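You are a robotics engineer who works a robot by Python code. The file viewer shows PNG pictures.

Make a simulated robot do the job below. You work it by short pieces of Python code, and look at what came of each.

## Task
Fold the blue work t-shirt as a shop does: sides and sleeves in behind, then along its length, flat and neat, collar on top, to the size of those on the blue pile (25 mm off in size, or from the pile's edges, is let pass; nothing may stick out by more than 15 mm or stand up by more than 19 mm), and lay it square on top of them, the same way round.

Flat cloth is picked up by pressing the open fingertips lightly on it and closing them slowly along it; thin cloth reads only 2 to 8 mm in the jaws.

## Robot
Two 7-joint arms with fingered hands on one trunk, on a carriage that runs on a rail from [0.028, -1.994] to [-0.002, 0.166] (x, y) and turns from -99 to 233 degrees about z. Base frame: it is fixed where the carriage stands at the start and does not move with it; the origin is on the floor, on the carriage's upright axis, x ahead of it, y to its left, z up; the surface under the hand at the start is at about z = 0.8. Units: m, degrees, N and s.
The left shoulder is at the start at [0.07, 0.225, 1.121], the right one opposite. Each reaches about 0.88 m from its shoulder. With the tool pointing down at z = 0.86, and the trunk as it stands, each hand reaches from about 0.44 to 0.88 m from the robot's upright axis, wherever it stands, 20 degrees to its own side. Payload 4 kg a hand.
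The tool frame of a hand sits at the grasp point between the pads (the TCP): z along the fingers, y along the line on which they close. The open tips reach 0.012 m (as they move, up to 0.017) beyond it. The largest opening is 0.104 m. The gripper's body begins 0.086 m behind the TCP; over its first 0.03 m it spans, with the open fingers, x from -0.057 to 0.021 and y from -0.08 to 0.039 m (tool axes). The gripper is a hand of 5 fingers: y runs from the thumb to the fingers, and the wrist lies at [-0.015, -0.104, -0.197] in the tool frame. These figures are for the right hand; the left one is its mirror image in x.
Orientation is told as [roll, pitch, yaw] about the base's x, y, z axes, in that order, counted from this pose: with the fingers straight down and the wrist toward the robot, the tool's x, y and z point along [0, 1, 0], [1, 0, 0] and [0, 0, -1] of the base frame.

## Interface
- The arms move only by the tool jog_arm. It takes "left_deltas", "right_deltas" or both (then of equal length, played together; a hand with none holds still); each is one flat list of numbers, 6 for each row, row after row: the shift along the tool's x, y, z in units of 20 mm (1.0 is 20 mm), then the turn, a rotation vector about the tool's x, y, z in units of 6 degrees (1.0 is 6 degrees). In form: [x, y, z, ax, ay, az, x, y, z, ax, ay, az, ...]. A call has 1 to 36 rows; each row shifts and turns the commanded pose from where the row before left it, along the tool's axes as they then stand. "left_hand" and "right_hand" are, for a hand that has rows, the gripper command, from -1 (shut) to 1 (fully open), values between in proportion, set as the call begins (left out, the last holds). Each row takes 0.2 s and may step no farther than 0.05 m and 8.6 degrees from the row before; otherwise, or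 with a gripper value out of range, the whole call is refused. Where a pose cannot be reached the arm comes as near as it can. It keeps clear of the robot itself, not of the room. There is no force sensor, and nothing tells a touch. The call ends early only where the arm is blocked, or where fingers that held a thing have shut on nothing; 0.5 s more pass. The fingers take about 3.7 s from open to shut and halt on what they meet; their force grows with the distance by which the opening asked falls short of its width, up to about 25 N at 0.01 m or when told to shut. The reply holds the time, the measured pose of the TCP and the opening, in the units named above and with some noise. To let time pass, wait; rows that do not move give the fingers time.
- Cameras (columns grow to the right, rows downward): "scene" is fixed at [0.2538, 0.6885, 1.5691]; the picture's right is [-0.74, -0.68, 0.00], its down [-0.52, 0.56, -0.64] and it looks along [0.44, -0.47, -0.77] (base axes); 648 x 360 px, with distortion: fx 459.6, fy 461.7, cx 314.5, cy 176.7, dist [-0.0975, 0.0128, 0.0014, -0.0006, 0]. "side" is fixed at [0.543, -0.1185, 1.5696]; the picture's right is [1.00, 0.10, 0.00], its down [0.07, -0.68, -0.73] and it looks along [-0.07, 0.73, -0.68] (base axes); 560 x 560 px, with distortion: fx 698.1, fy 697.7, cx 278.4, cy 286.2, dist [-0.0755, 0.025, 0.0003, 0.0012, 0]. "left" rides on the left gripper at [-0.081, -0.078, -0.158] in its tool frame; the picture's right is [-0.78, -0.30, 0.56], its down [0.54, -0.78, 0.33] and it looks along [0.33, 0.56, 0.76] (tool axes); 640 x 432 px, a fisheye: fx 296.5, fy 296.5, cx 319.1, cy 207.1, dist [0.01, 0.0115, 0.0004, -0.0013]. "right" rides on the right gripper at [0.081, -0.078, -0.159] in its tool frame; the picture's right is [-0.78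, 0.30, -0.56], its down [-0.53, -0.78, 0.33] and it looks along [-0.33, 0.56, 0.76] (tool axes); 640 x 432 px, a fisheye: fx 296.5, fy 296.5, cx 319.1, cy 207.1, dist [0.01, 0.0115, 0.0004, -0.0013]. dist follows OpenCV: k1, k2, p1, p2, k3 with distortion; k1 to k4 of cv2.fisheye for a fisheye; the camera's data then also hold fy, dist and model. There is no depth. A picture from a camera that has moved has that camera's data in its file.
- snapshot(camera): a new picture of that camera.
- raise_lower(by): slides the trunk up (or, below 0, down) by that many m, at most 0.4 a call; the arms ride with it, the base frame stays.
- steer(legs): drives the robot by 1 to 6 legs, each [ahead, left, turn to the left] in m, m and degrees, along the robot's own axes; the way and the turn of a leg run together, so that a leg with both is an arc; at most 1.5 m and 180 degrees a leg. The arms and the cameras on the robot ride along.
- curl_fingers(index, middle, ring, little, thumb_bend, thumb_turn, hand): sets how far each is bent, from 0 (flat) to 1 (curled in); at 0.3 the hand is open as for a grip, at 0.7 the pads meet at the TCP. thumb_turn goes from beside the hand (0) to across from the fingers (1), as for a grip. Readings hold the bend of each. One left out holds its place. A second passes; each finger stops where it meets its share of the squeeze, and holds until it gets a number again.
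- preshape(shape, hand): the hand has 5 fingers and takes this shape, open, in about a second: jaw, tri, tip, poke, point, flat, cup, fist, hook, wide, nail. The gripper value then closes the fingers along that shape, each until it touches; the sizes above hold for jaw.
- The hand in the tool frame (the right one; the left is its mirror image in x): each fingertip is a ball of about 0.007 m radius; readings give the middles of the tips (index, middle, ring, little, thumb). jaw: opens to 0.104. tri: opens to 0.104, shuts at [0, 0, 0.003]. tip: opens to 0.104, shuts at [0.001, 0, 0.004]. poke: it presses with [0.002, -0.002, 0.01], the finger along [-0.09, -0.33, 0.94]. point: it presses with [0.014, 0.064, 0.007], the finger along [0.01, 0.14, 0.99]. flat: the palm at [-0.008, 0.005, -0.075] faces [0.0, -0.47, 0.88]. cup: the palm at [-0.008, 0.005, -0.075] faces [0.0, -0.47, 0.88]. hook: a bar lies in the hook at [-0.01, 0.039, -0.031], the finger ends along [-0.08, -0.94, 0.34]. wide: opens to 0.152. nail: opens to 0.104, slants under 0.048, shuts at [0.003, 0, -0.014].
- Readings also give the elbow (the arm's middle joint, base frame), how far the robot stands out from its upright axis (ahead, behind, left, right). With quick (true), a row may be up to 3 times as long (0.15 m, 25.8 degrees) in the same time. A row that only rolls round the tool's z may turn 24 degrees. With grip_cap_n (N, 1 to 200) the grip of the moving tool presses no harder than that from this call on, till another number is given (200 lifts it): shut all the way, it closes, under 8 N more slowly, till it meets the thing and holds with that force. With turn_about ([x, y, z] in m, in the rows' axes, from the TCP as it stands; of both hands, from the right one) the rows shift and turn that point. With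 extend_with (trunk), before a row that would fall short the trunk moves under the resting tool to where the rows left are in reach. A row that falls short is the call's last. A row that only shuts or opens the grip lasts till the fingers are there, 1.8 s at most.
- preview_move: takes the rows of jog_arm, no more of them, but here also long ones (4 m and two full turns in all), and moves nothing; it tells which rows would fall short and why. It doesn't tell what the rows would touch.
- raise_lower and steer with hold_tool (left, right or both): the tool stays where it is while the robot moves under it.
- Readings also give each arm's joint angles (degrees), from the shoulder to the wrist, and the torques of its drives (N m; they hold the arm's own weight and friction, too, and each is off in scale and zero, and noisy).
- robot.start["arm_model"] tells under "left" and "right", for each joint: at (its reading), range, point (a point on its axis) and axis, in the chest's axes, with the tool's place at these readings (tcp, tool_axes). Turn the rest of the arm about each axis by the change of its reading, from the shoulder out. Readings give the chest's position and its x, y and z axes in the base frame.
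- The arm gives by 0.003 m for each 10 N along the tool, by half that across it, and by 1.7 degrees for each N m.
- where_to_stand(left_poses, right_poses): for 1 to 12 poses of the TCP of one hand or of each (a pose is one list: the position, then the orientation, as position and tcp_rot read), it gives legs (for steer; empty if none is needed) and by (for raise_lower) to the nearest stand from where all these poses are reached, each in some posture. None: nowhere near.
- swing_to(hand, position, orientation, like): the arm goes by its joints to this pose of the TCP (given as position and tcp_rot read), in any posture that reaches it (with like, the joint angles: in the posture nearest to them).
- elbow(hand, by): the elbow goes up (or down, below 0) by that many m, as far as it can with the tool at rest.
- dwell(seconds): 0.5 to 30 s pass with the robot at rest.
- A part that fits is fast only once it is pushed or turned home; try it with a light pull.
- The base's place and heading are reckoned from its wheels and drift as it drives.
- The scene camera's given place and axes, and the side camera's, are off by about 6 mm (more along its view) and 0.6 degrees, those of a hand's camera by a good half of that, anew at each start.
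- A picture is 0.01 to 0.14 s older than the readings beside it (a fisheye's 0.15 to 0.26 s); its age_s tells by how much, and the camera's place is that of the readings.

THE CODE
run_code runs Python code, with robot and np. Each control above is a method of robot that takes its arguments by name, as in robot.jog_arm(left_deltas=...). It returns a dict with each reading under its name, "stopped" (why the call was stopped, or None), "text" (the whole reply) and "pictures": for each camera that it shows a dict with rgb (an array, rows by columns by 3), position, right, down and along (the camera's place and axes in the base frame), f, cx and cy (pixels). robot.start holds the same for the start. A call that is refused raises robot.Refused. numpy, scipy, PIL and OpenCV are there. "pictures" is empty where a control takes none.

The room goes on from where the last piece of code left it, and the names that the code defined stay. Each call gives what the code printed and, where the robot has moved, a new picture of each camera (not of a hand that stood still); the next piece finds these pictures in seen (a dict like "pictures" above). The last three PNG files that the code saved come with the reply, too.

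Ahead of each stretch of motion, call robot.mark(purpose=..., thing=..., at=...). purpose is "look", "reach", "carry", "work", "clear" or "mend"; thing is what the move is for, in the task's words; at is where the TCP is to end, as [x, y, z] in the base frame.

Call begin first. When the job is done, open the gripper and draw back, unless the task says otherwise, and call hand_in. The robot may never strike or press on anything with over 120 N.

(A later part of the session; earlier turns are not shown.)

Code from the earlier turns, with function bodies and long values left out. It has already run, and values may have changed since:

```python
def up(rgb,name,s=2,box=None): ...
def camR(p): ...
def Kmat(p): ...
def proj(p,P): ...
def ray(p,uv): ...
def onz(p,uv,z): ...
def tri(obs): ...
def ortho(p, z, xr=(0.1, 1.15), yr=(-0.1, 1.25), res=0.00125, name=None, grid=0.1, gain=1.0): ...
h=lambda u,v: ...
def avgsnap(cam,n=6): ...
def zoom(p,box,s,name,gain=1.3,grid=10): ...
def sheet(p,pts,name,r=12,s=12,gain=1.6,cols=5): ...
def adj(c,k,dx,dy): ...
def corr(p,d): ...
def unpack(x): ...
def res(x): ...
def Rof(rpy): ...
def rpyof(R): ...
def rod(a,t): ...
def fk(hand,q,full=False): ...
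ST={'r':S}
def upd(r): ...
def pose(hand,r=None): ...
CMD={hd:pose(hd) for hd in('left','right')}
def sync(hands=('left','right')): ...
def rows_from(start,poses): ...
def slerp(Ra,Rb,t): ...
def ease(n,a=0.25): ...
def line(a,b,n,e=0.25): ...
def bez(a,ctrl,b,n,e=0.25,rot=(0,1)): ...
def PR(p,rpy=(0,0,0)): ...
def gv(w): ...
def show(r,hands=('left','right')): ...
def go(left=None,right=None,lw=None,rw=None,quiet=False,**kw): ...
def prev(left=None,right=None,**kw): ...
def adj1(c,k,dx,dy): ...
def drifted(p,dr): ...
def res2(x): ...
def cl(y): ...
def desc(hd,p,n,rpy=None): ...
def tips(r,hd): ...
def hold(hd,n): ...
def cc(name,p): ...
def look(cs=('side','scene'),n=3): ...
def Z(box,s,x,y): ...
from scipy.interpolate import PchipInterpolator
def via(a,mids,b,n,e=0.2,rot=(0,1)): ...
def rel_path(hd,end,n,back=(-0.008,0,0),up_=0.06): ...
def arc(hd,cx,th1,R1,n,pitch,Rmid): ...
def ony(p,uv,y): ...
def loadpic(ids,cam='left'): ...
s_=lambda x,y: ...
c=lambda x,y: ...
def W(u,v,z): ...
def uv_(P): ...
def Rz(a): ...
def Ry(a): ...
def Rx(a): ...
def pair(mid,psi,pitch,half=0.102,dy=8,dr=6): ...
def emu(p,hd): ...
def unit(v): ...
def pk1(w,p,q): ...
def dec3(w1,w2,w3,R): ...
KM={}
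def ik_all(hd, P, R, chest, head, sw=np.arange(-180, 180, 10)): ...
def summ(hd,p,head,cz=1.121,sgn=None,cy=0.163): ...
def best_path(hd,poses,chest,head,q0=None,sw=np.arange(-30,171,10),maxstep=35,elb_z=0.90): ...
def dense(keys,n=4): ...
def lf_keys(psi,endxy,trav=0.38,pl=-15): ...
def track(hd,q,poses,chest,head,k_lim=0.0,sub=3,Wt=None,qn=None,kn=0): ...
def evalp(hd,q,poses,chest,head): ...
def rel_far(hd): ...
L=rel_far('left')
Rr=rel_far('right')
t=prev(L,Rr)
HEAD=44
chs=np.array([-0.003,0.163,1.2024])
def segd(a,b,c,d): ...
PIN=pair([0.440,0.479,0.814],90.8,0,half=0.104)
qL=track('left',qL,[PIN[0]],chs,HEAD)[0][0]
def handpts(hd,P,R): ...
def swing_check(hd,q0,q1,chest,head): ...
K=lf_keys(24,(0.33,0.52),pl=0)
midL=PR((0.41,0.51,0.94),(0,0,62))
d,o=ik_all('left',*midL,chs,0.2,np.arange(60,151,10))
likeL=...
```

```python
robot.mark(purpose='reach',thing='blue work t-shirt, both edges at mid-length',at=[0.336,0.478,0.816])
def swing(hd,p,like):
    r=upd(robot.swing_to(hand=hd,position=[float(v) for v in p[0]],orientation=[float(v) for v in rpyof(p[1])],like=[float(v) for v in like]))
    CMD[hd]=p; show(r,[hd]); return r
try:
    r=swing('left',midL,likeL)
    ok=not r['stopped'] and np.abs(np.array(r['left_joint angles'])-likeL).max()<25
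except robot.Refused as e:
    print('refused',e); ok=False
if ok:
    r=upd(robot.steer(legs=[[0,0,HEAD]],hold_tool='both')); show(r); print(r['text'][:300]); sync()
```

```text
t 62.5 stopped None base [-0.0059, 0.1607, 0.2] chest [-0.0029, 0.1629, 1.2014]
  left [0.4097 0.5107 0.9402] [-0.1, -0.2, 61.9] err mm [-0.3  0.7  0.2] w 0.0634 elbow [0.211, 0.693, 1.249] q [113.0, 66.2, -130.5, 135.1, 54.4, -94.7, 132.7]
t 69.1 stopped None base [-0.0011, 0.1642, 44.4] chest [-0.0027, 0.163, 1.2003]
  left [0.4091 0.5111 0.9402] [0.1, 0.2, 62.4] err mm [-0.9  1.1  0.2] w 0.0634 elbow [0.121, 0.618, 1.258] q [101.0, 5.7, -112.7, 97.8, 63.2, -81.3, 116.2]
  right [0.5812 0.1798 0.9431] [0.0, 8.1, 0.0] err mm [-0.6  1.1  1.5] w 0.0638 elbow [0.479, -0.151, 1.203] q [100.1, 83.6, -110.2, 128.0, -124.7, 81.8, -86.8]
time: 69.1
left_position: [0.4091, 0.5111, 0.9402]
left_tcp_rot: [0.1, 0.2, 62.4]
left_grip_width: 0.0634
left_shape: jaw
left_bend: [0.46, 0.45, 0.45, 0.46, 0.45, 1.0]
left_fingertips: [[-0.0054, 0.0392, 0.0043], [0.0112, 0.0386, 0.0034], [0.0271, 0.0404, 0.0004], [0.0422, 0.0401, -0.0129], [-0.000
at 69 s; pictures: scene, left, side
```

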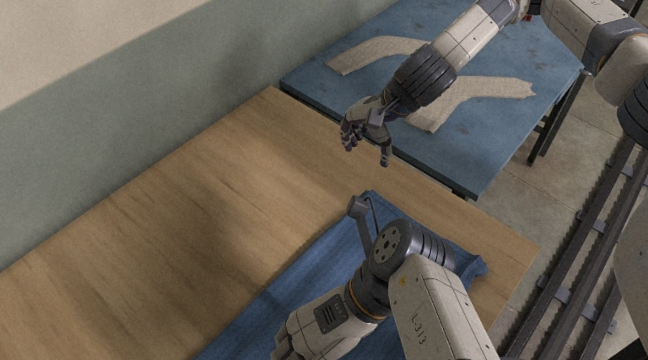

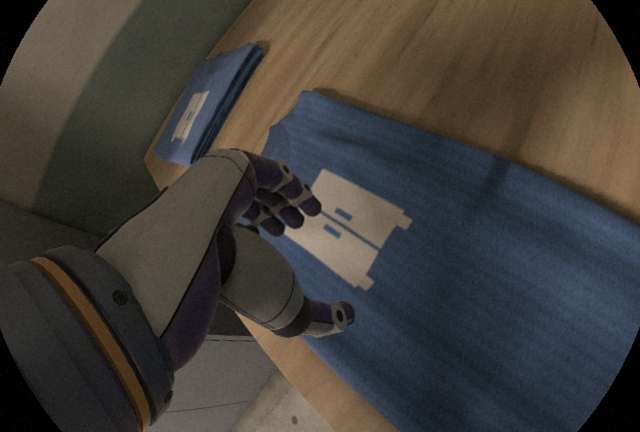

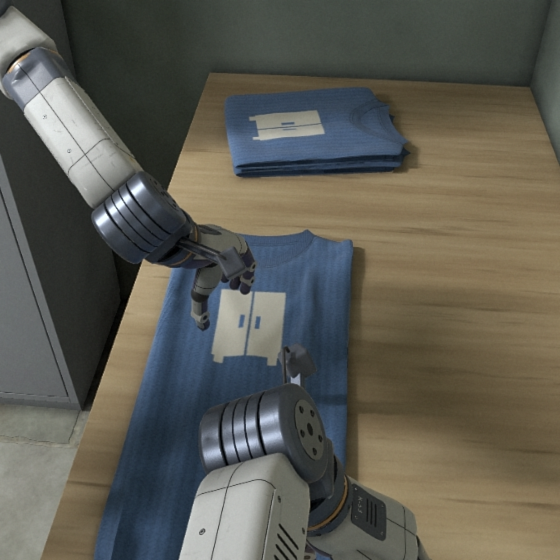

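```python
HEAD=44.4; chs=np.array([-0.003,0.163,1.201])
qR=track('right',np.array([50,35,-55,76,78,-59,-28.]),[PIN[1]],chs,HEAD)[0][0]
hovR=PR((0.605,0.44,0.93),(0,0,92))
likeR=track('right',qR,line(PIN[1],hovR,6,0),chs,HEAD)[-1][0]; print(likeR.round())
print(swing_check('right',np.array(ST['r']['right_joint angles']),likeR,chs,HEAD))
robot.mark(purpose='reach',thing='blue work t-shirt, both edges at mid-length',at=[0.544,0.48,0.816])
try: r=swing('right',hovR,likeR)
except robot.Refused as e: print('refused',e)
B=look(('left','right','side'))
ortho(B['side'],0.812,xr=(0.25,0.65),yr=(0.35,0.9),res=0.0006,name='a.png',gain=1.4,grid=0.05)
ortho(B['left'],0.812,xr=(0.25,0.65),yr=(0.35,0.9),res=0.0006,name='b.png',gain=1.9,grid=0.05)
ortho(B['right'],0.812,xr=(0.25,0.65),yr=(0.35,0.9),res=0.0006,name='c.png',gain=2.1,grid=0.05)
```

```text
[ 57.  45. -51.  85.  77. -66. -19.]
[[ 0.58  0.18  0.94  0.93  0.48 -0.15  1.2 ]
 [ 0.53  0.26  0.95  0.92  0.49 -0.13  1.2 ]
 [ 0.49  0.35  1.    0.95  0.5  -0.11  1.2 ]
 [ 0.48  0.42  1.07  1.01  0.51 -0.09  1.19]
 [ 0.51  0.47  1.14  1.07  0.52 -0.07  1.18]
 [ 0.58  0.49  1.19  1.11  0.53 -0.05  1.17]
 [ 0.66  0.5   1.19  1.09  0.53 -0.03  1.16]
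 [ 0.72  0.48  1.14  1.05  0.53 -0.01  1.14]
 [ 0.73  0.47  1.06  1.03  0.53  0.01  1.12]
 [ 0.69  0.45  0.98  0.96  0.53  0.02  1.1 ]
 [ 0.61  0.44  0.93  0.92  0.52  0.04  1.07]]
t 74.2 stopped None base [-0.0011, 0.1642, 44.4] chest [-0.0027, 0.1629, 1.2006]
  right [0.6046 0.4399 0.9301] [-0.1, 0.2, 92.0] err mm [-0.4 -0.1  0.1] w 0.0638 elbow [0.519, 0.039, 1.07] q [56.2, 44.4, -49.8, 85.4, 76.4, -66.8, -19.2]
at 74 s; pictures: scene, right, side, a.png, b.png, c.png
```

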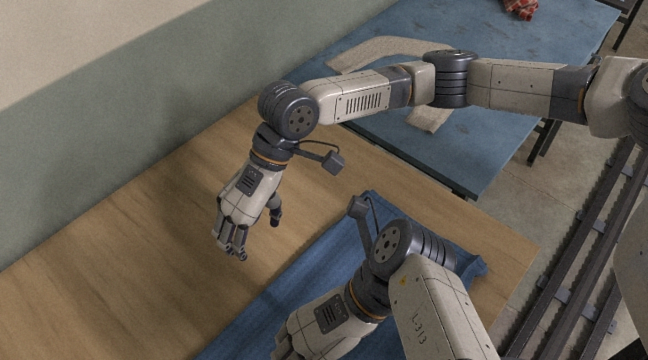

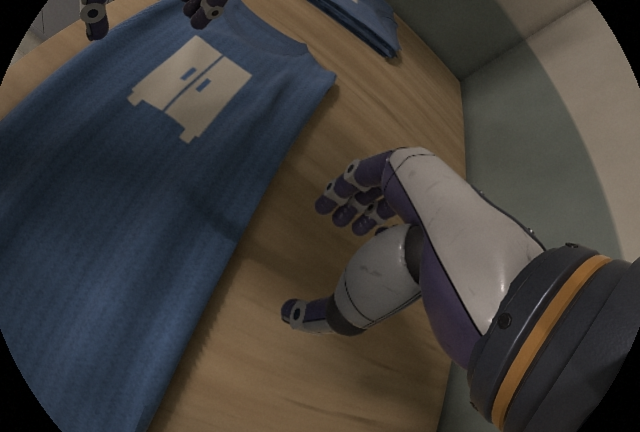

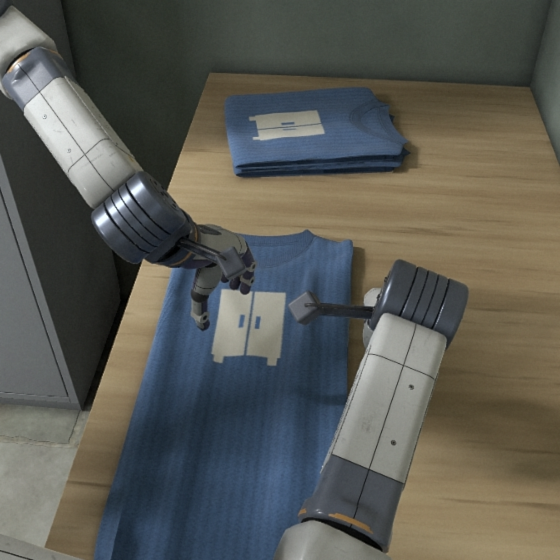

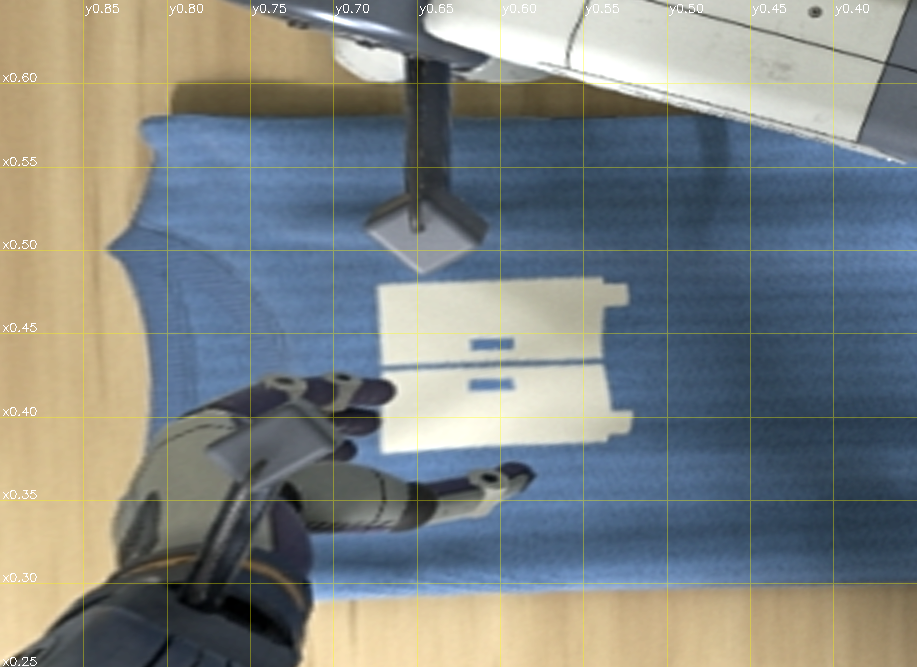

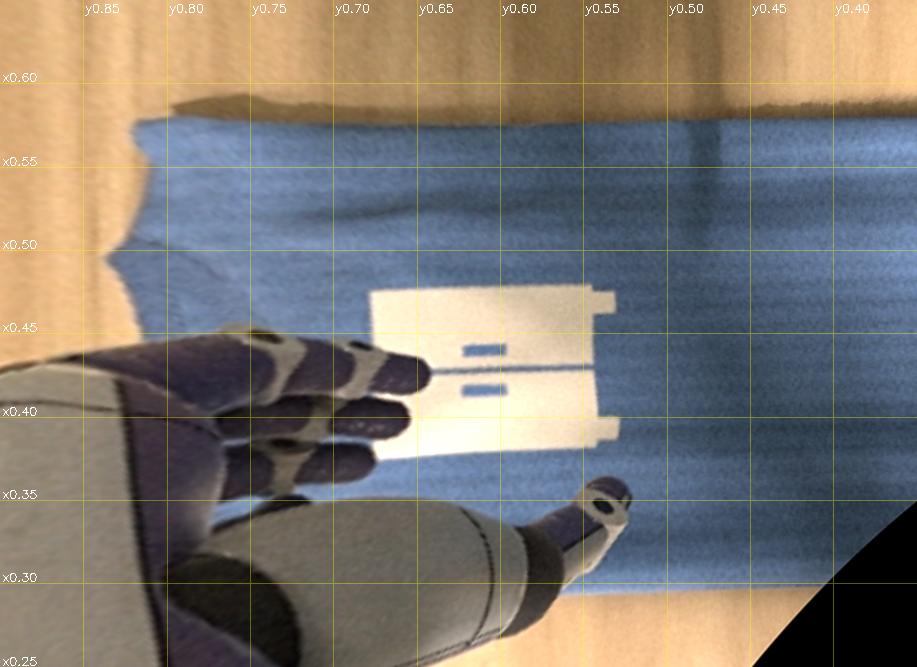

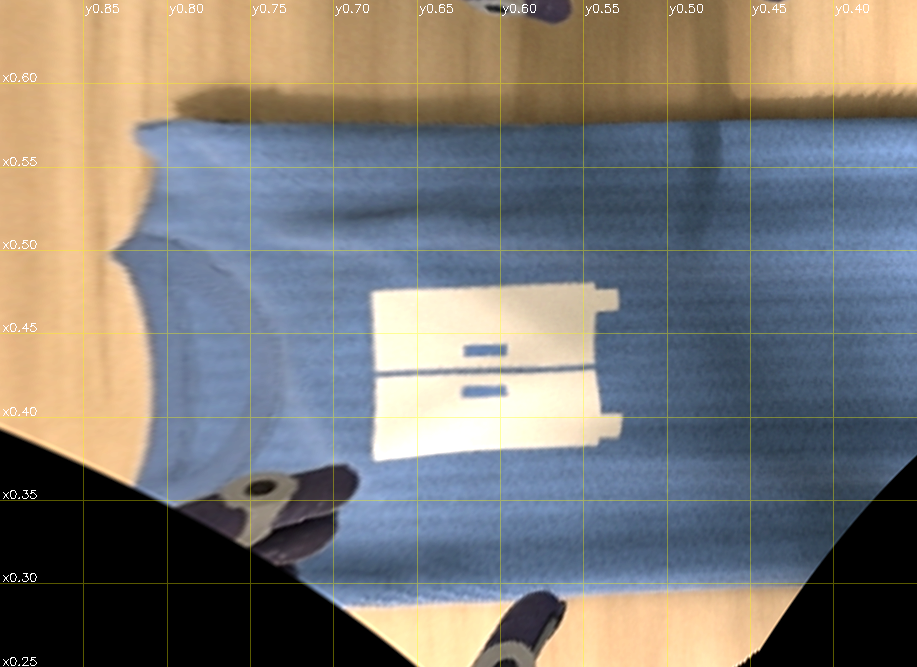

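```python
HALF=0.108; MID=np.array([0.4366,0.4796]); PSI0=91.3
def keys(dy,dr,psi=22,e=(0.335,0.52),trav=0.385):
    e=np.r_[e,0.835]; t=e+Rz(psi)@[trav,0,0]; t[2]=1.15; f=lambda m,p,pt:pair(m,p,pt,HALF,dy,dr)
    return [f([*MID,0.87],PSI0,0),f([*MID,0.814],PSI0,0),f([MID[0]+0.01,MID[1]+0.01,1.165],PSI0-5,0),f((t+[0.45,0.49,1.2])/2,(85+psi)/2,-28),f(t,psi,-50),f((t+e)/2+[0,0,0.04],psi,-45),f(e,psi,-40)]
for dy,dr in[(0,3),(4,6),(8,6)]:
    K=keys(dy,dr); print(dy,dr,prev([k[0] for k in K],[k[1] for k in K]))
    for i,hd in enumerate(('left','right')):
        m,er,Q,E=evalp(hd,ST['r'][hd+'_joint angles'],dense([CMD[hd]]+[k[i] for k in K],6),chs,HEAD); print('   ',hd,round(m),round(er,4),Q[12].round(),Q[18].round(),Q[30].round(),Q[-1].round(),E[-1].round(2),E[:,2].min().round(2))
```

```text
0 3 every row is in reach
    left 5 0.0 [  86.    0. -120.   99.   60.  -93.  155.] [ 119.   11.  -92.  102.   88. -110.  128.] [ 92.   3. -99.  33.   6.  -5.  95.] [ 48.  53. -94. 113. -45. -43. 112.] [-0.18  0.67  1.05] 1.05
    right 13 0.0 [ 47.  36. -55.  81.  69. -55. -16.] [ 82.  35. -47.  84.  79. -90.   2.] [ 66.  25. -51.  81. -14. -66.  66.] [  22.   23.  -79.  115.  -52. -102.   89.] [0.37 0.05 0.9 ] 0.9
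4 6 every row is in reach
    left 9 0.0 [  86.    2. -121.  103.   55.  -91.  156.] [ 119.   13.  -92.  106.   86. -106.  127.] [  93.    2. -102.   28.   15.    4.   87.] [ 27.  53. -67. 111. -42. -26.  97.] [-0.21  0.63  1.01] 1.01
    right 21 0.0 [ 48.  35. -54.  77.  76. -58. -24.] [ 82.  35. -47.  80.  84. -90.  -3.] [ 64.  27. -48.  82. -11. -60.  61.] [ 18.  26. -75. 117. -53. -94.  87.] [0.37 0.03 0.9 ] 0.9
8 6 every row is in reach
    left 12 0.0 [  87.    3. -122.  104.   53.  -90.  153.] [ 120.   14.  -92.  107.   86. -103.  124.] [  94.    0. -109.   25.   24.    9.   82.] [ 18.  49. -53. 111. -29. -18.  75.] [-0.22  0.61  0.98] 0.98
    right 24 0.0 [ 49.  34. -53.  75.  79. -60. -30.] [ 82.  34. -47.  78.  86. -91.  -7.] [ 64.  28. -47.  83.  -8. -58.  56.] [ 16.  27. -73. 118. -53. -91.  83.] [0.37 0.02 0.9 ] 0.9
at 74 s; pictures: scene, side
```

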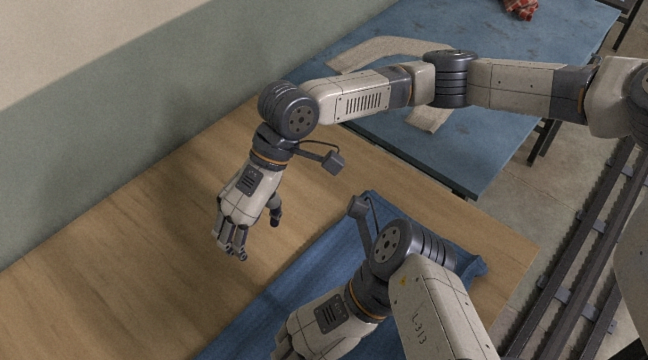

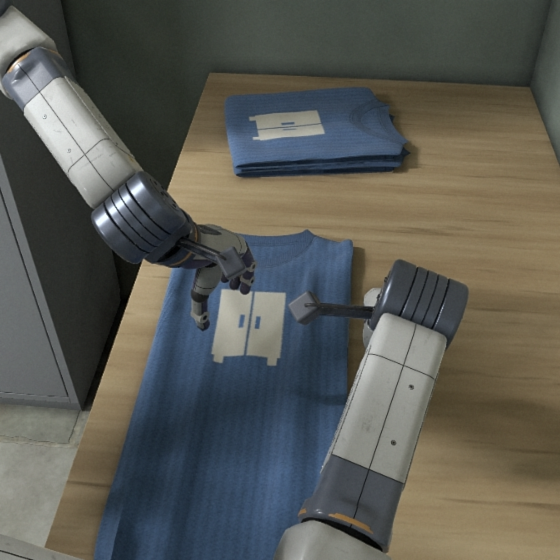

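```python
DY,DRL=5,6
P2=lambda m,p,pt:pair(m,p,pt,HALF,DY,DRL)
tg=P2([*MID,0.8135],PSI0,0)
def approach(hd,t,n,h=0.07):
    a=CMD[hd]; ps=bez(a,[t[0]+[0,0,max(h,a[0][2]-t[0][2])*0.8]],(t[0]+[0,0,0.012],t[1]),n-3,e=0.3,rot=(0,0.75))
    return ps+[(t[0]+[0,0,z],t[1]) for z in(0.006,0.002,0)]
L=approach('left',tg[0],11); Rr=approach('right',tg[1],11)
t=prev(L,Rr); print(t)
if t.startswith('every'):
    r=go(L,Rr)
```

```text
every row is in reach
t 76.9 stopped None base [-0.0011, 0.1642, 44.3] chest [-0.0036, 0.1622, 1.2003]
  left [0.3283 0.477  0.8159] [-5.9, -0.3, 86.1] err mm [-0.3 -0.1  2.4] w 0.0636 elbow [0.121, 0.616, 1.14] q [81.2, 5.4, -115.6, 103.7, 49.7, -96.2, 151.2]
  right [0.5444 0.4824 0.8157] [5.6, -0.4, 96.4] err mm [-0.2  0.3  2.2] w 0.0639 elbow [0.49, 0.078, 1.017] q [48.3, 34.5, -53.2, 76.3, 76.0, -58.4, -25.7]
at 77 s; pictures: scene, right, left, side
```

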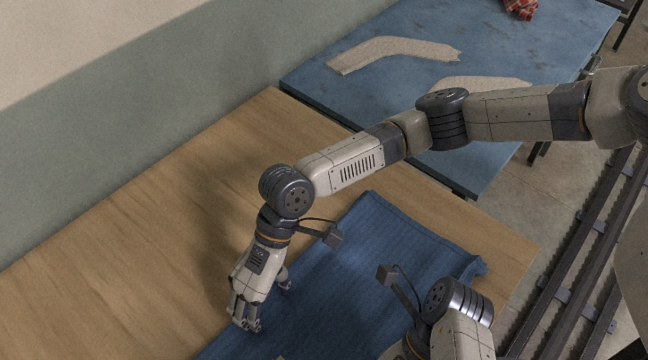

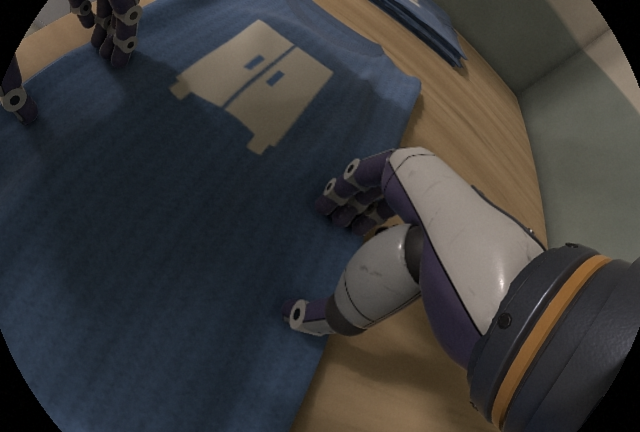

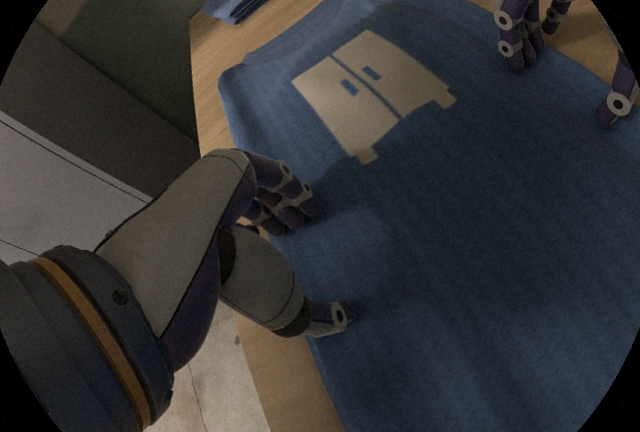

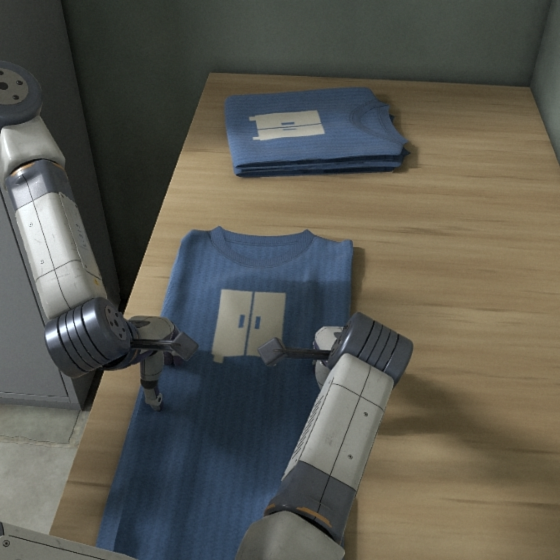

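```python
r=go(hold('left',2),hold('right',2),0,0)
for hd in('left','right'): print(r[hd+'_fingertips'],r[hd+'_bend'])
```

```text
t 80.8 stopped None base [-0.0011, 0.1642, 44.4] chest [-0.004, 0.1621, 1.2002]
  left [0.3283 0.4767 0.8163] [-6.0, -0.2, 86.1] err mm [-0.3 -0.4  2.8] w 0.0 elbow [0.121, 0.617, 1.14] q [81.2, 5.5, -115.5, 103.8, 49.7, -96.1, 151.2]
  right [0.5439 0.4824 0.8164] [5.6, -0.2, 96.4] err mm [-0.7  0.3  2.9] w 0.0005 elbow [0.49, 0.078, 1.017] q [48.4, 34.5, -53.2, 76.3, 75.9, -58.6, -25.5]
[[-0.0054, 0.0027, 0.0044], [0.0106, 0.0038, 0.0038], [0.0283, -0.0004, -0.0003], [0.0421, 0.0394, -0.0122], [-0.0011, -0.0149, 0.0033]] [0.7, 0.71, 0.72, 0.46, 0.66, 1.0]
[[0.0065, 0.0013, 0.0043], [-0.0107, 0.0008, 0.0026], [-0.0268, 0.0, 0.0003], [-0.0427, 0.0404, -0.0122], [0.0003, -0.0177, 0.0024]] [0.71, 0.71, 0.72, 0.47, 0.62, 1.0]
at 81 s; pictures: scene, right, left, side
```

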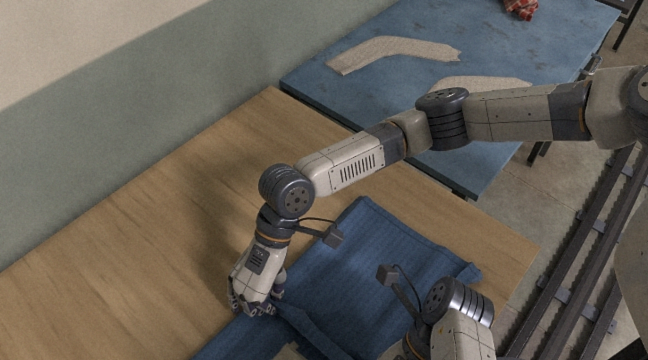

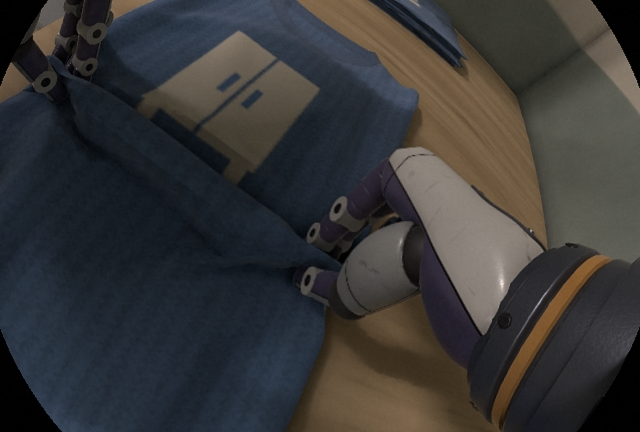

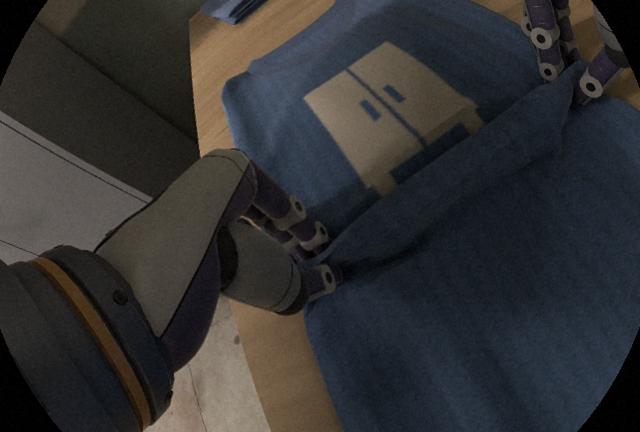

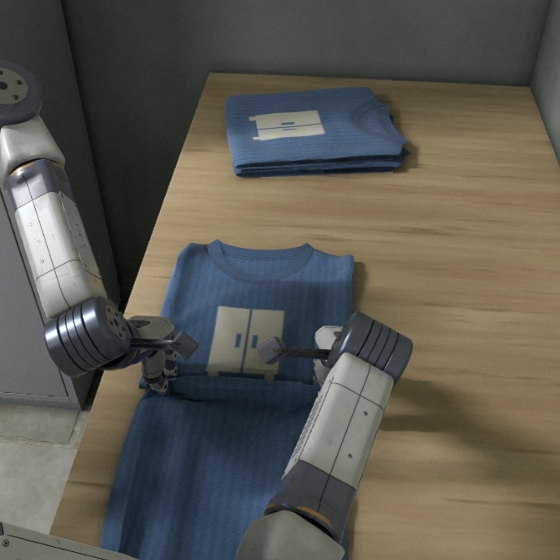

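```python
robot.mark(purpose='work',thing='blue work t-shirt: fold along its length',at=[0.45,0.49,1.17])
def pairpath(states,n,e=0.2):
    # states: list of (mid xyz, psi, pitch); smooth path through them
    X=np.array([np.r_[s[0],s[1],s[2]] for s in states],float)
    dd=np.linalg.norm(np.diff(X,axis=0)*[1,1,1,0.003,0.002],axis=1); d=np.r_[0,np.cumsum(dd)]
    f=PchipInterpolator(d/d[-1],X); ps=[P2(x[:3],x[3],x[4]) for x in f(ease(n,e))]
    return [p[0] for p in ps],[p[1] for p in ps]
s0=([*MID,0.8135],PSI0,0); s1=([MID[0]+0.002,MID[1],1.06],PSI0,0); s2=([MID[0]+0.02,MID[1]+0.012,1.172],PSI0-8,-2)
L,Rr=pairpath([s0,s1,s2],18)
t=prev(L,Rr); print(t)
if t.startswith('every'):
    r=go(L,Rr)
    for hd in('left','right'): print(r[hd+'_fingertips'],r[hd+'_bend'])
```

```text
every row is in reach
t 84.9 stopped None base [-0.0011, 0.1642, 44.4] chest [-0.0026, 0.1632, 1.1997]
  left [0.3493 0.5043 1.1722] [-6.0, -1.7, 78.3] err mm [-0.   0.1  0.2] w 0.0 elbow [0.049, 0.611, 1.386] q [124.2, 13.6, -96.5, 104.8, 86.9, -100.2, 122.3]
  right [0.5633 0.4792 1.1717] [5.8, -2.0, 88.2] err mm [-0.6  0.2 -0.3] w 0.0003 elbow [0.538, 0.115, 1.173] q [81.8, 35.5, -45.6, 80.9, 83.1, -88.8, -1.9]
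[[-0.006, 0.0028, 0.0047], [0.0078, 0.0036, 0.0049], [0.0283, -0.0004, -0.0003], [0.043, 0.0352, -0.0119], [-0.0016, -0.0143, 0.0043]] [0.7, 0.71, 0.72, 0.5, 0.66, 1.0]
[[0.0065, 0.0013, 0.0043], [-0.0107, 0.0008, 0.0026], [-0.0268, 0.0, 0.0003], [-0.0431, 0.0378, -0.0119], [0.0, -0.0169, 0.0027]] [0.71, 0.72, 0.72, 0.47, 0.62, 1.0]
at 85 s; pictures: scene, right, left, side
```

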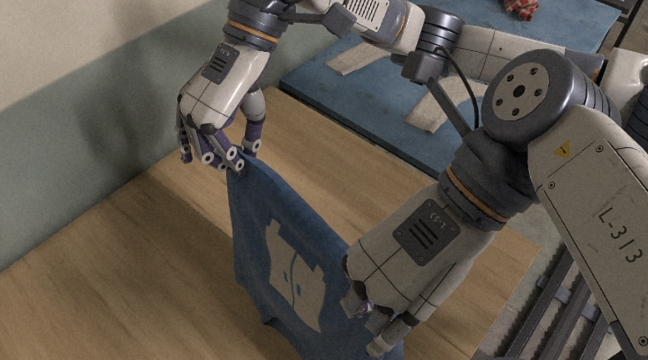

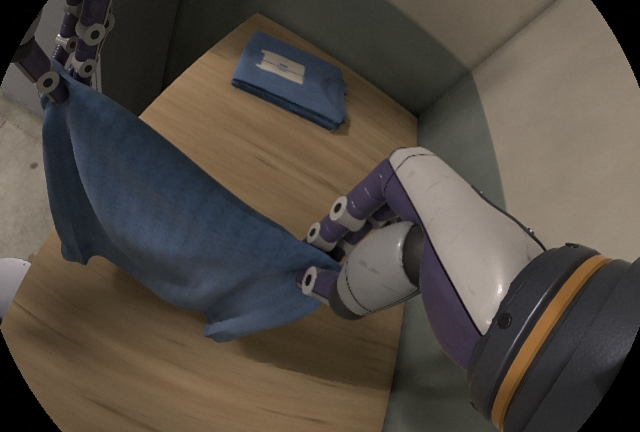

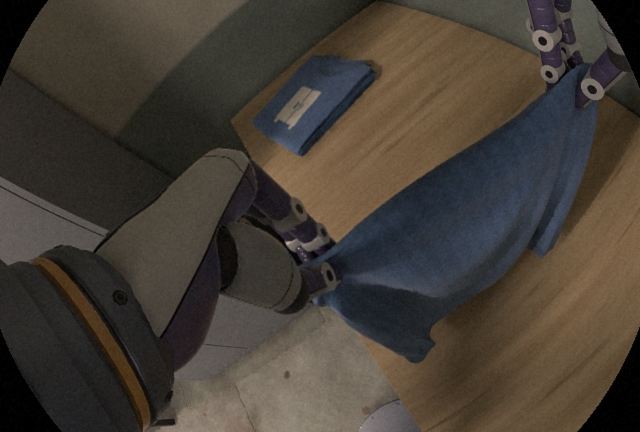

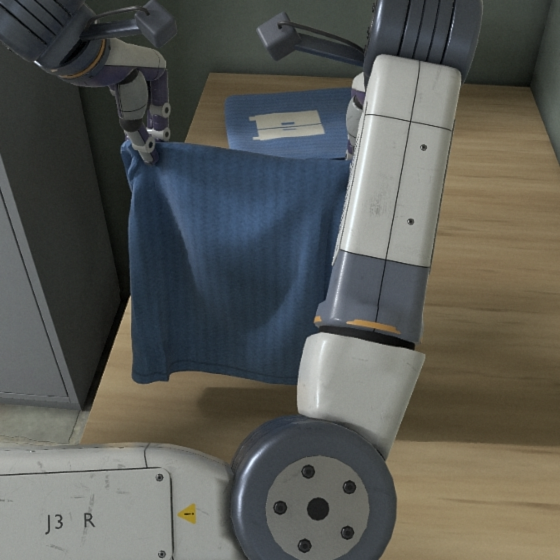

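```python
B=look(('left','right','side','scene'),5)
zoom(B['scene'],(200,120,440,360),4.5,'a.png',2.2,10);zoom(B['right'],(20,40,360,360),3.5,'b.png',2.2,20);zoom(B['left'],(290,40,620,380),3.3,'c.png',2.2,20)
print('hem L',tri([(B['side'],(138,382)),(B['right'],(68,260)),(B['left'],(418,362))]))
print('hem R',tri([(B['right'],(220,341)),(B['left'],(544,255))]))
```

```text
hem L (array([0.31158491, 0.43366203, 0.86024166]), [0.0018, 0.0046, 0.0034])
hem R (array([0.60413228, 0.44090791, 0.7425972 ]), [0.0023, 0.0023])
at 86 s; pictures: a.png, b.png, c.png
```

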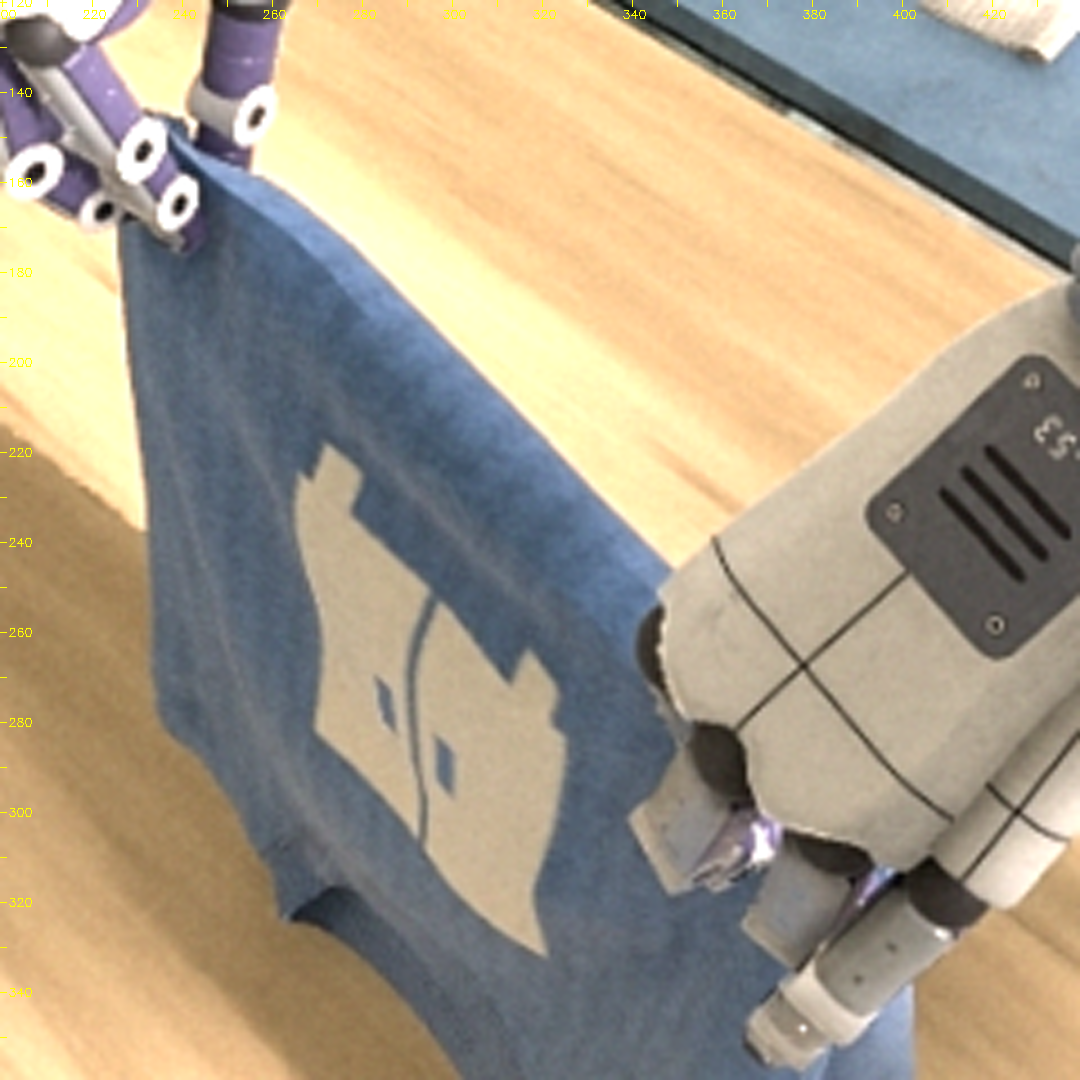

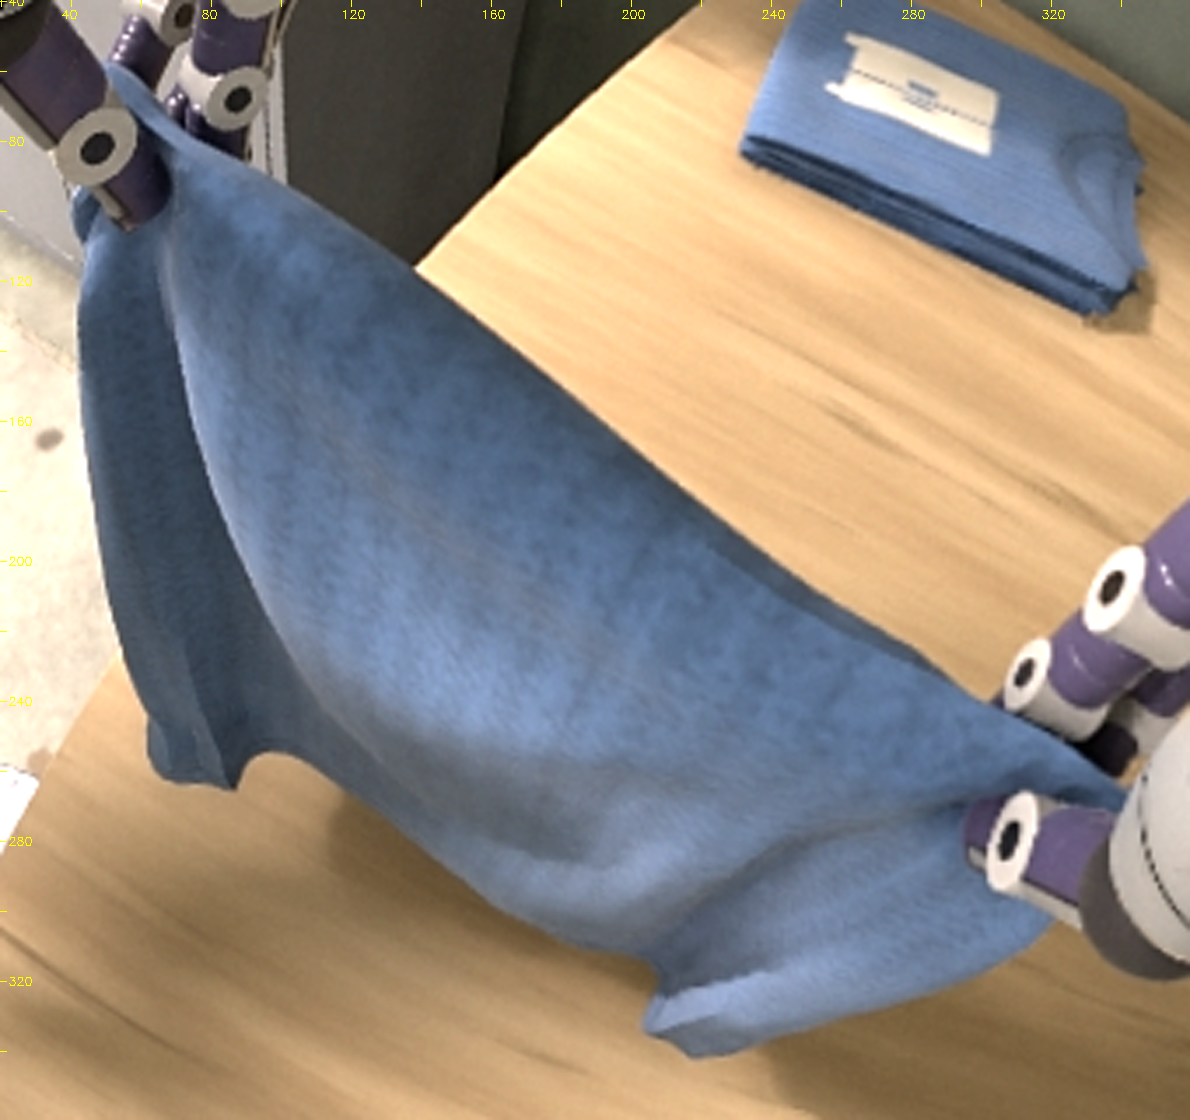

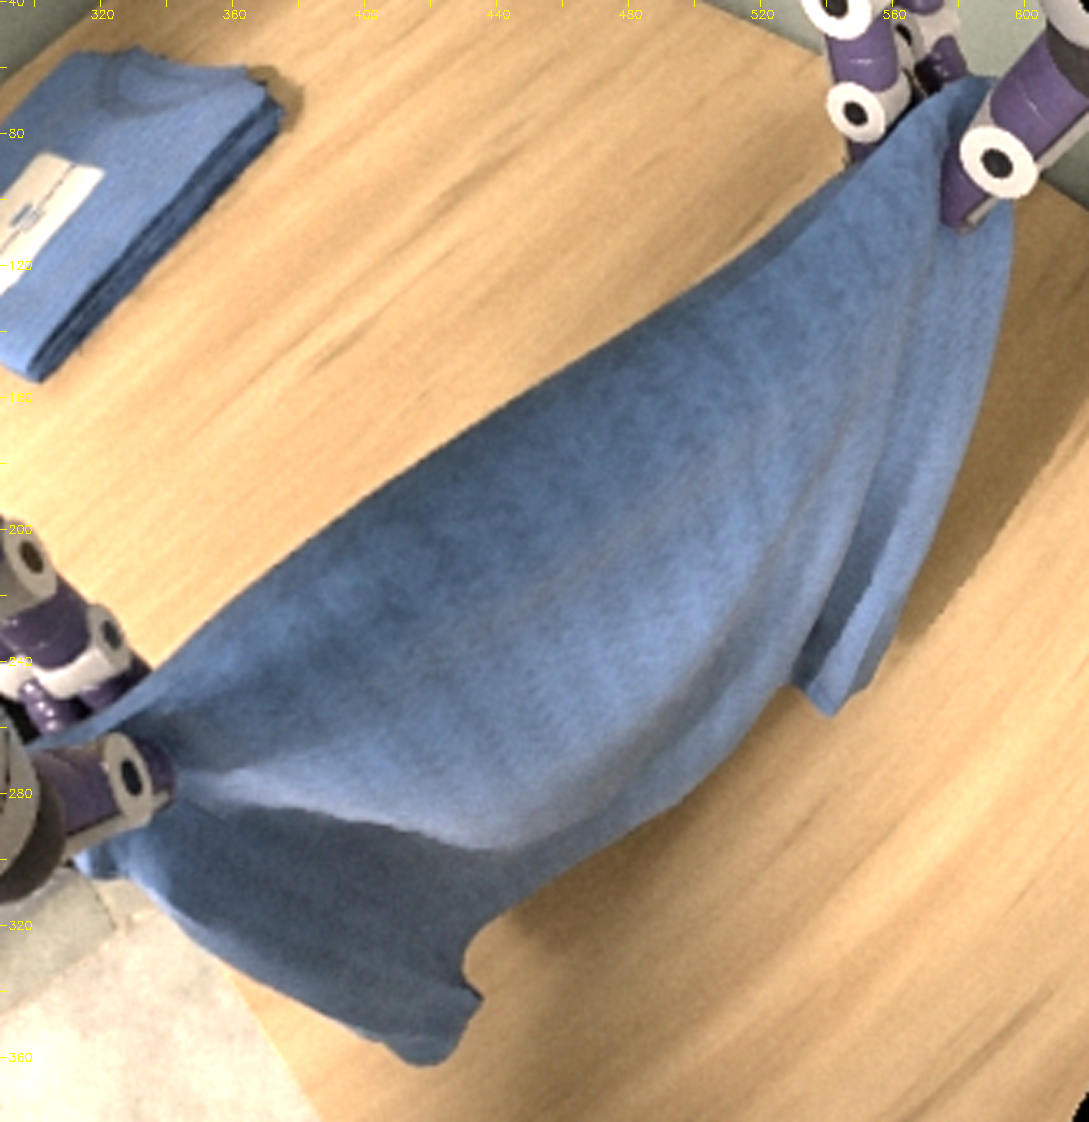

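```python
for uv,nm in[((262,324),'ctip R'),((235,278),'shoulder R'),((269,282),'print top R'),((320.5,332),'print top L'),((271,218),'foot R'),((317,264),'foot L')]:
    print(nm,[onz(B['scene'],uv,z)[0].round(3).tolist() for z in((0.82,0.84,0.86) if nm[0] in'cs' else (0.98,1.0,1.02) if nm[0]=='p' else (1.11,1.13,1.15))])
print('hem R',onz(B['right'],(220,341),0.86),onz(B['left'],(544,255),0.86),onz(B['right'],(205,333),0.86))
print('hem mid',onz(B['side'],(240,376),0.86))
```

```text
ctip R [[0.534, 0.517, 0.82], [0.527, 0.521, 0.84], [0.52, 0.526, 0.86]]
shoulder R [[0.634, 0.49, 0.82], [0.624, 0.495, 0.84], [0.614, 0.5, 0.86]]
print top R [[0.513, 0.502, 0.98], [0.505, 0.509, 1.0], [0.496, 0.515, 1.02]]
print top L [[0.41, 0.508, 0.98], [0.405, 0.513, 1.0], [0.4, 0.519, 1.02]]
foot R [[0.518, 0.48, 1.11], [0.507, 0.489, 1.13], [0.495, 0.498, 1.15]]
foot L [[0.433, 0.489, 1.11], [0.426, 0.498, 1.13], [0.418, 0.506, 1.15]]
hem R [[0.58340166 0.43427343 0.86      ]] [[0.56226968 0.43351256 0.86      ]] [[0.55718381 0.43647018 0.86      ]]
hem mid [[0.44002218 0.46004729 0.86      ]]
at 86 s; pictures: none, as the robot has not moved
```

```python
PSI=19; E_=np.array([0.332,0.515,0.838]); Ud=Rz(PSI)@[1,0,0]
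def LP(s,z,pt): m=E_+Ud*s; m[2]=z; return (m,PSI,pt)
std=LP(0.385,1.145,-50)
smid=((np.array(s2[0])+std[0])/2+[0,0,0.02],(s2[1]+PSI)/2,-28)
L,Rr=pairpath([s2,smid,std],18,e=0.3)
rest=[LP(0.36,1.10,-50),LP(0.25,1.085,-50),LP(0.12,0.99,-48),LP(0,0.838,-42)]
t=prev(L+[P2(*s)[0] for s in rest],Rr+[P2(*s)[1] for s in rest]); print(t)
for i,(hd,ps) in enumerate((('left',L),('right',Rr))):
    m,er,Q,E=evalp(hd,ST['r'][hd+'_joint angles'],ps+dense([ps[-1]]+[P2(*s)[i] for s in rest],4),chs,HEAD); print('   ',hd,round(m),round(er,4),np.abs(np.diff(Q,axis=0)).max(),Q[17].round(),Q[-1].round(),E[-1].round(2),E[:,2].min().round(2))
if t.startswith('every'):
    robot.mark(purpose='work',thing='blue work t-shirt: fold along its length, turned as the pile lies',at=list(std[0]))
    r=go(L,Rr)
    B=look(('left','right','side','scene'),4)
```

```text
every row is in reach
    left 15 0.0 12.736164236260421 [  92.   -0. -103.   26.   16.    7.   86.] [ 18.  49. -53. 110. -39. -16.  86.] [-0.22  0.61  0.98] 0.98
    right 16 0.0 9.379755564774298 [ 62.  30. -48.  87. -11. -64.  62.] [ 18.  24. -78. 116. -57. -99.  87.] [0.36 0.04 0.9 ] 0.9
t 90.2 stopped None base [-0.0011, 0.1642, 44.4] chest [-0.0028, 0.1631, 1.1998]
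  left [0.6608 0.7429 1.1446] [-0.2, -49.6, 11.5] err mm [-0.1  0.4 -0.4] w 0.0 elbow [0.146, 0.599, 1.21] q [92.6, 0.6, -103.6, 27.8, 18.5, 6.4, 84.3]
  right [0.731  0.5383 1.1444] [-0.3, -49.9, 27.2] err mm [-0.2  0.1 -0.6] w 0.0 elbow [0.509, 0.131, 1.072] q [62.5, 29.6, -48.1, 87.1, -11.3, -64.1, 61.5]
at 91 s; pictures: scene, right, left, side
```

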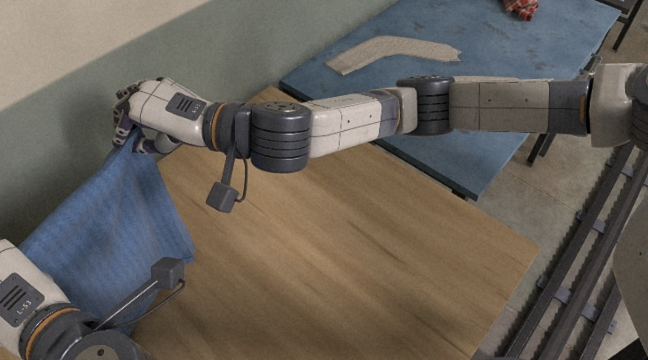

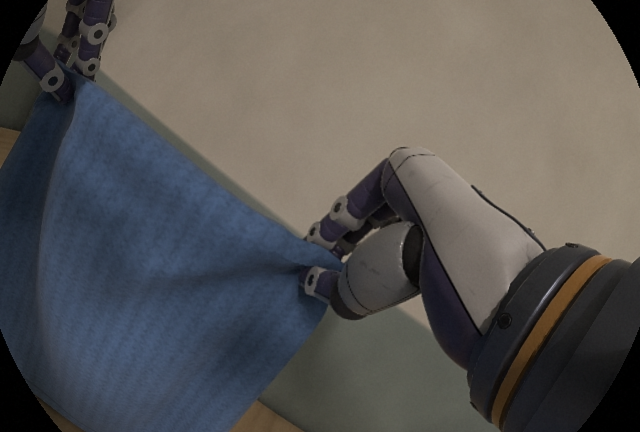

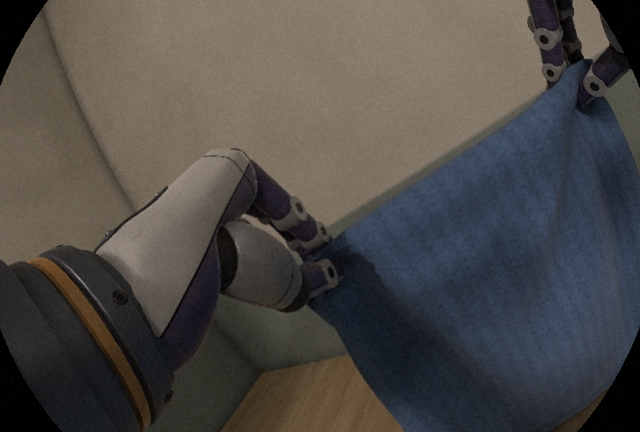

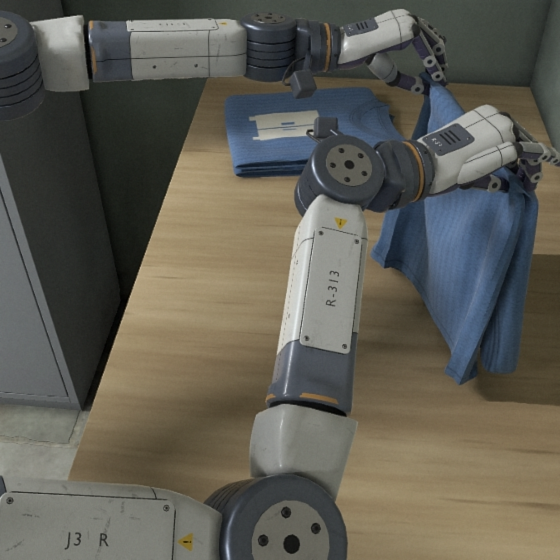

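```python
def lf(P): d=np.array(P)-E_; return np.array([d@Ud,d@(Rz(PSI)@[0,1,0]),P[2]]).round(3)
X,e=tri([(B['side'],(460,383)),(B['scene'],(195,260))]); print('hem R',lf(X),e)
for z in(0.82,0.84): print(z,'hem L',lf(onz(B['side'],(375,257),z)[0]),'shoulder R',lf(onz(B['side'],(514,372),z)[0]),'inner',lf(onz(B['side'],(486,372),z)[0]),'hem mid',lf(onz(B['side'],(425,305),z)[0]))
zoom(B['side'],(350,140,560,410),4.2,'a.png',1.7,10)
```

```text
hem R [ 0.377 -0.13   0.81 ] [0.0067, 0.0067]
0.82 hem L [0.352 0.143 0.82 ] shoulder R [ 0.462 -0.134  0.82 ] inner [ 0.423 -0.125  0.82 ] hem mid [0.39  0.019 0.82 ]
0.84 hem L [0.342 0.121 0.84 ] shoulder R [ 0.449 -0.148  0.84 ] inner [ 0.412 -0.139  0.84 ] hem mid [0.379 0.001 0.84 ]
at 91 s; pictures: a.png
```

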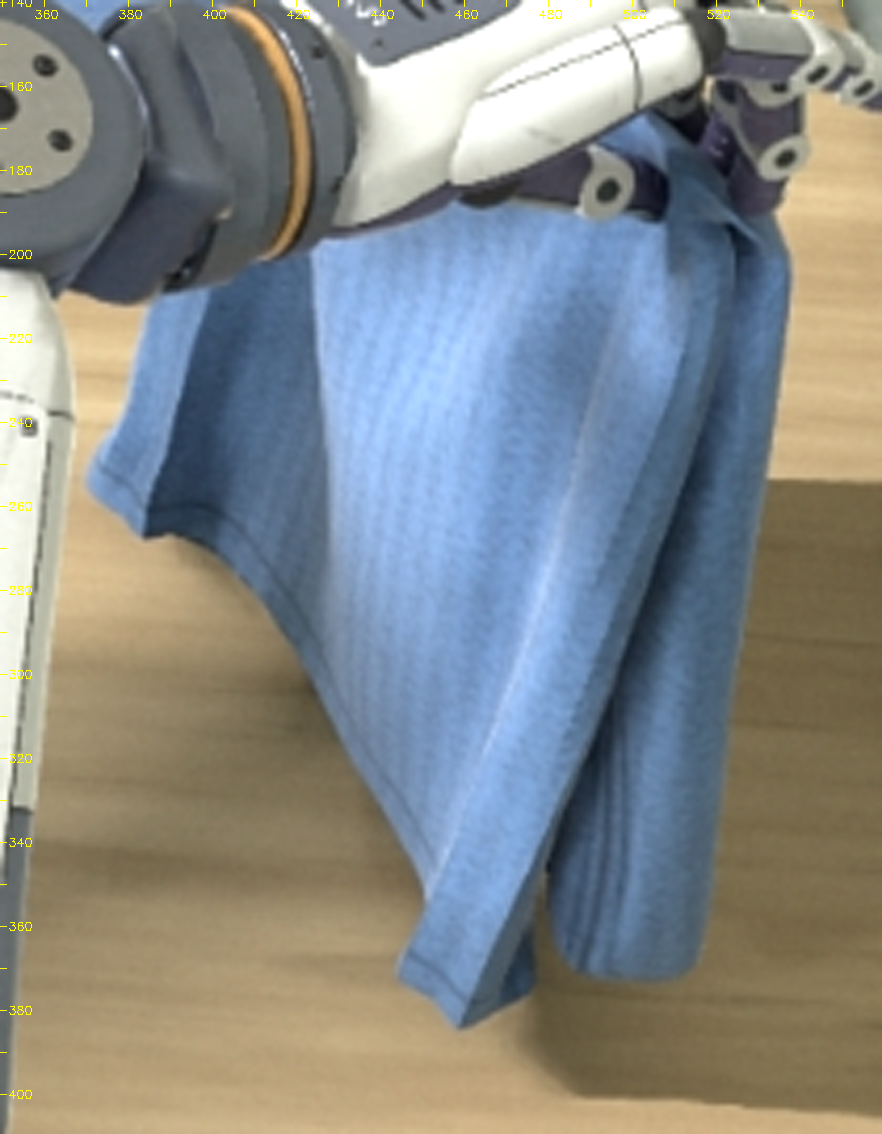

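```python
robot.mark(purpose='work',thing='blue work t-shirt: lay it down folded, collar half on top',at=list(LP(0.2,1.072,0)[0]))
sA=LP(0.205,1.074,-50)
L,Rr=pairpath([std,LP(0.362,1.118,-50),LP(0.275,1.106,-50),sA],11,e=0.25)
t=prev(L,Rr); print(t)
if t.startswith('every'):
    r=go(L,Rr)
    B=look(('side','scene'),4)
    zoom(B['side'],(300,140,560,440),3.6,'a.png',1.7,10)
```

```text
every row is in reach
t 93.6 stopped None base [-0.0011, 0.1642, 44.4] chest [-0.0026, 0.1631, 1.1994]
  left [0.4907 0.6839 1.0736] [-0.2, -49.6, 11.2] err mm [ 0.   0.  -0.4] w 0.0 elbow [-0.044, 0.697, 1.116] q [72.1, 36.6, -77.8, 93.2, -0.3, -22.3, 76.5]
  right [0.5604 0.4798 1.073 ] [-0.4, -49.9, 27.2] err mm [-0.6  0.2 -1. ] w 0.0 elbow [0.479, 0.089, 1.002] q [46.5, 31.5, -54.8, 119.4, -25.5, -88.8, 66.3]
at 94 s; pictures: scene, right, left, side, a.png
```

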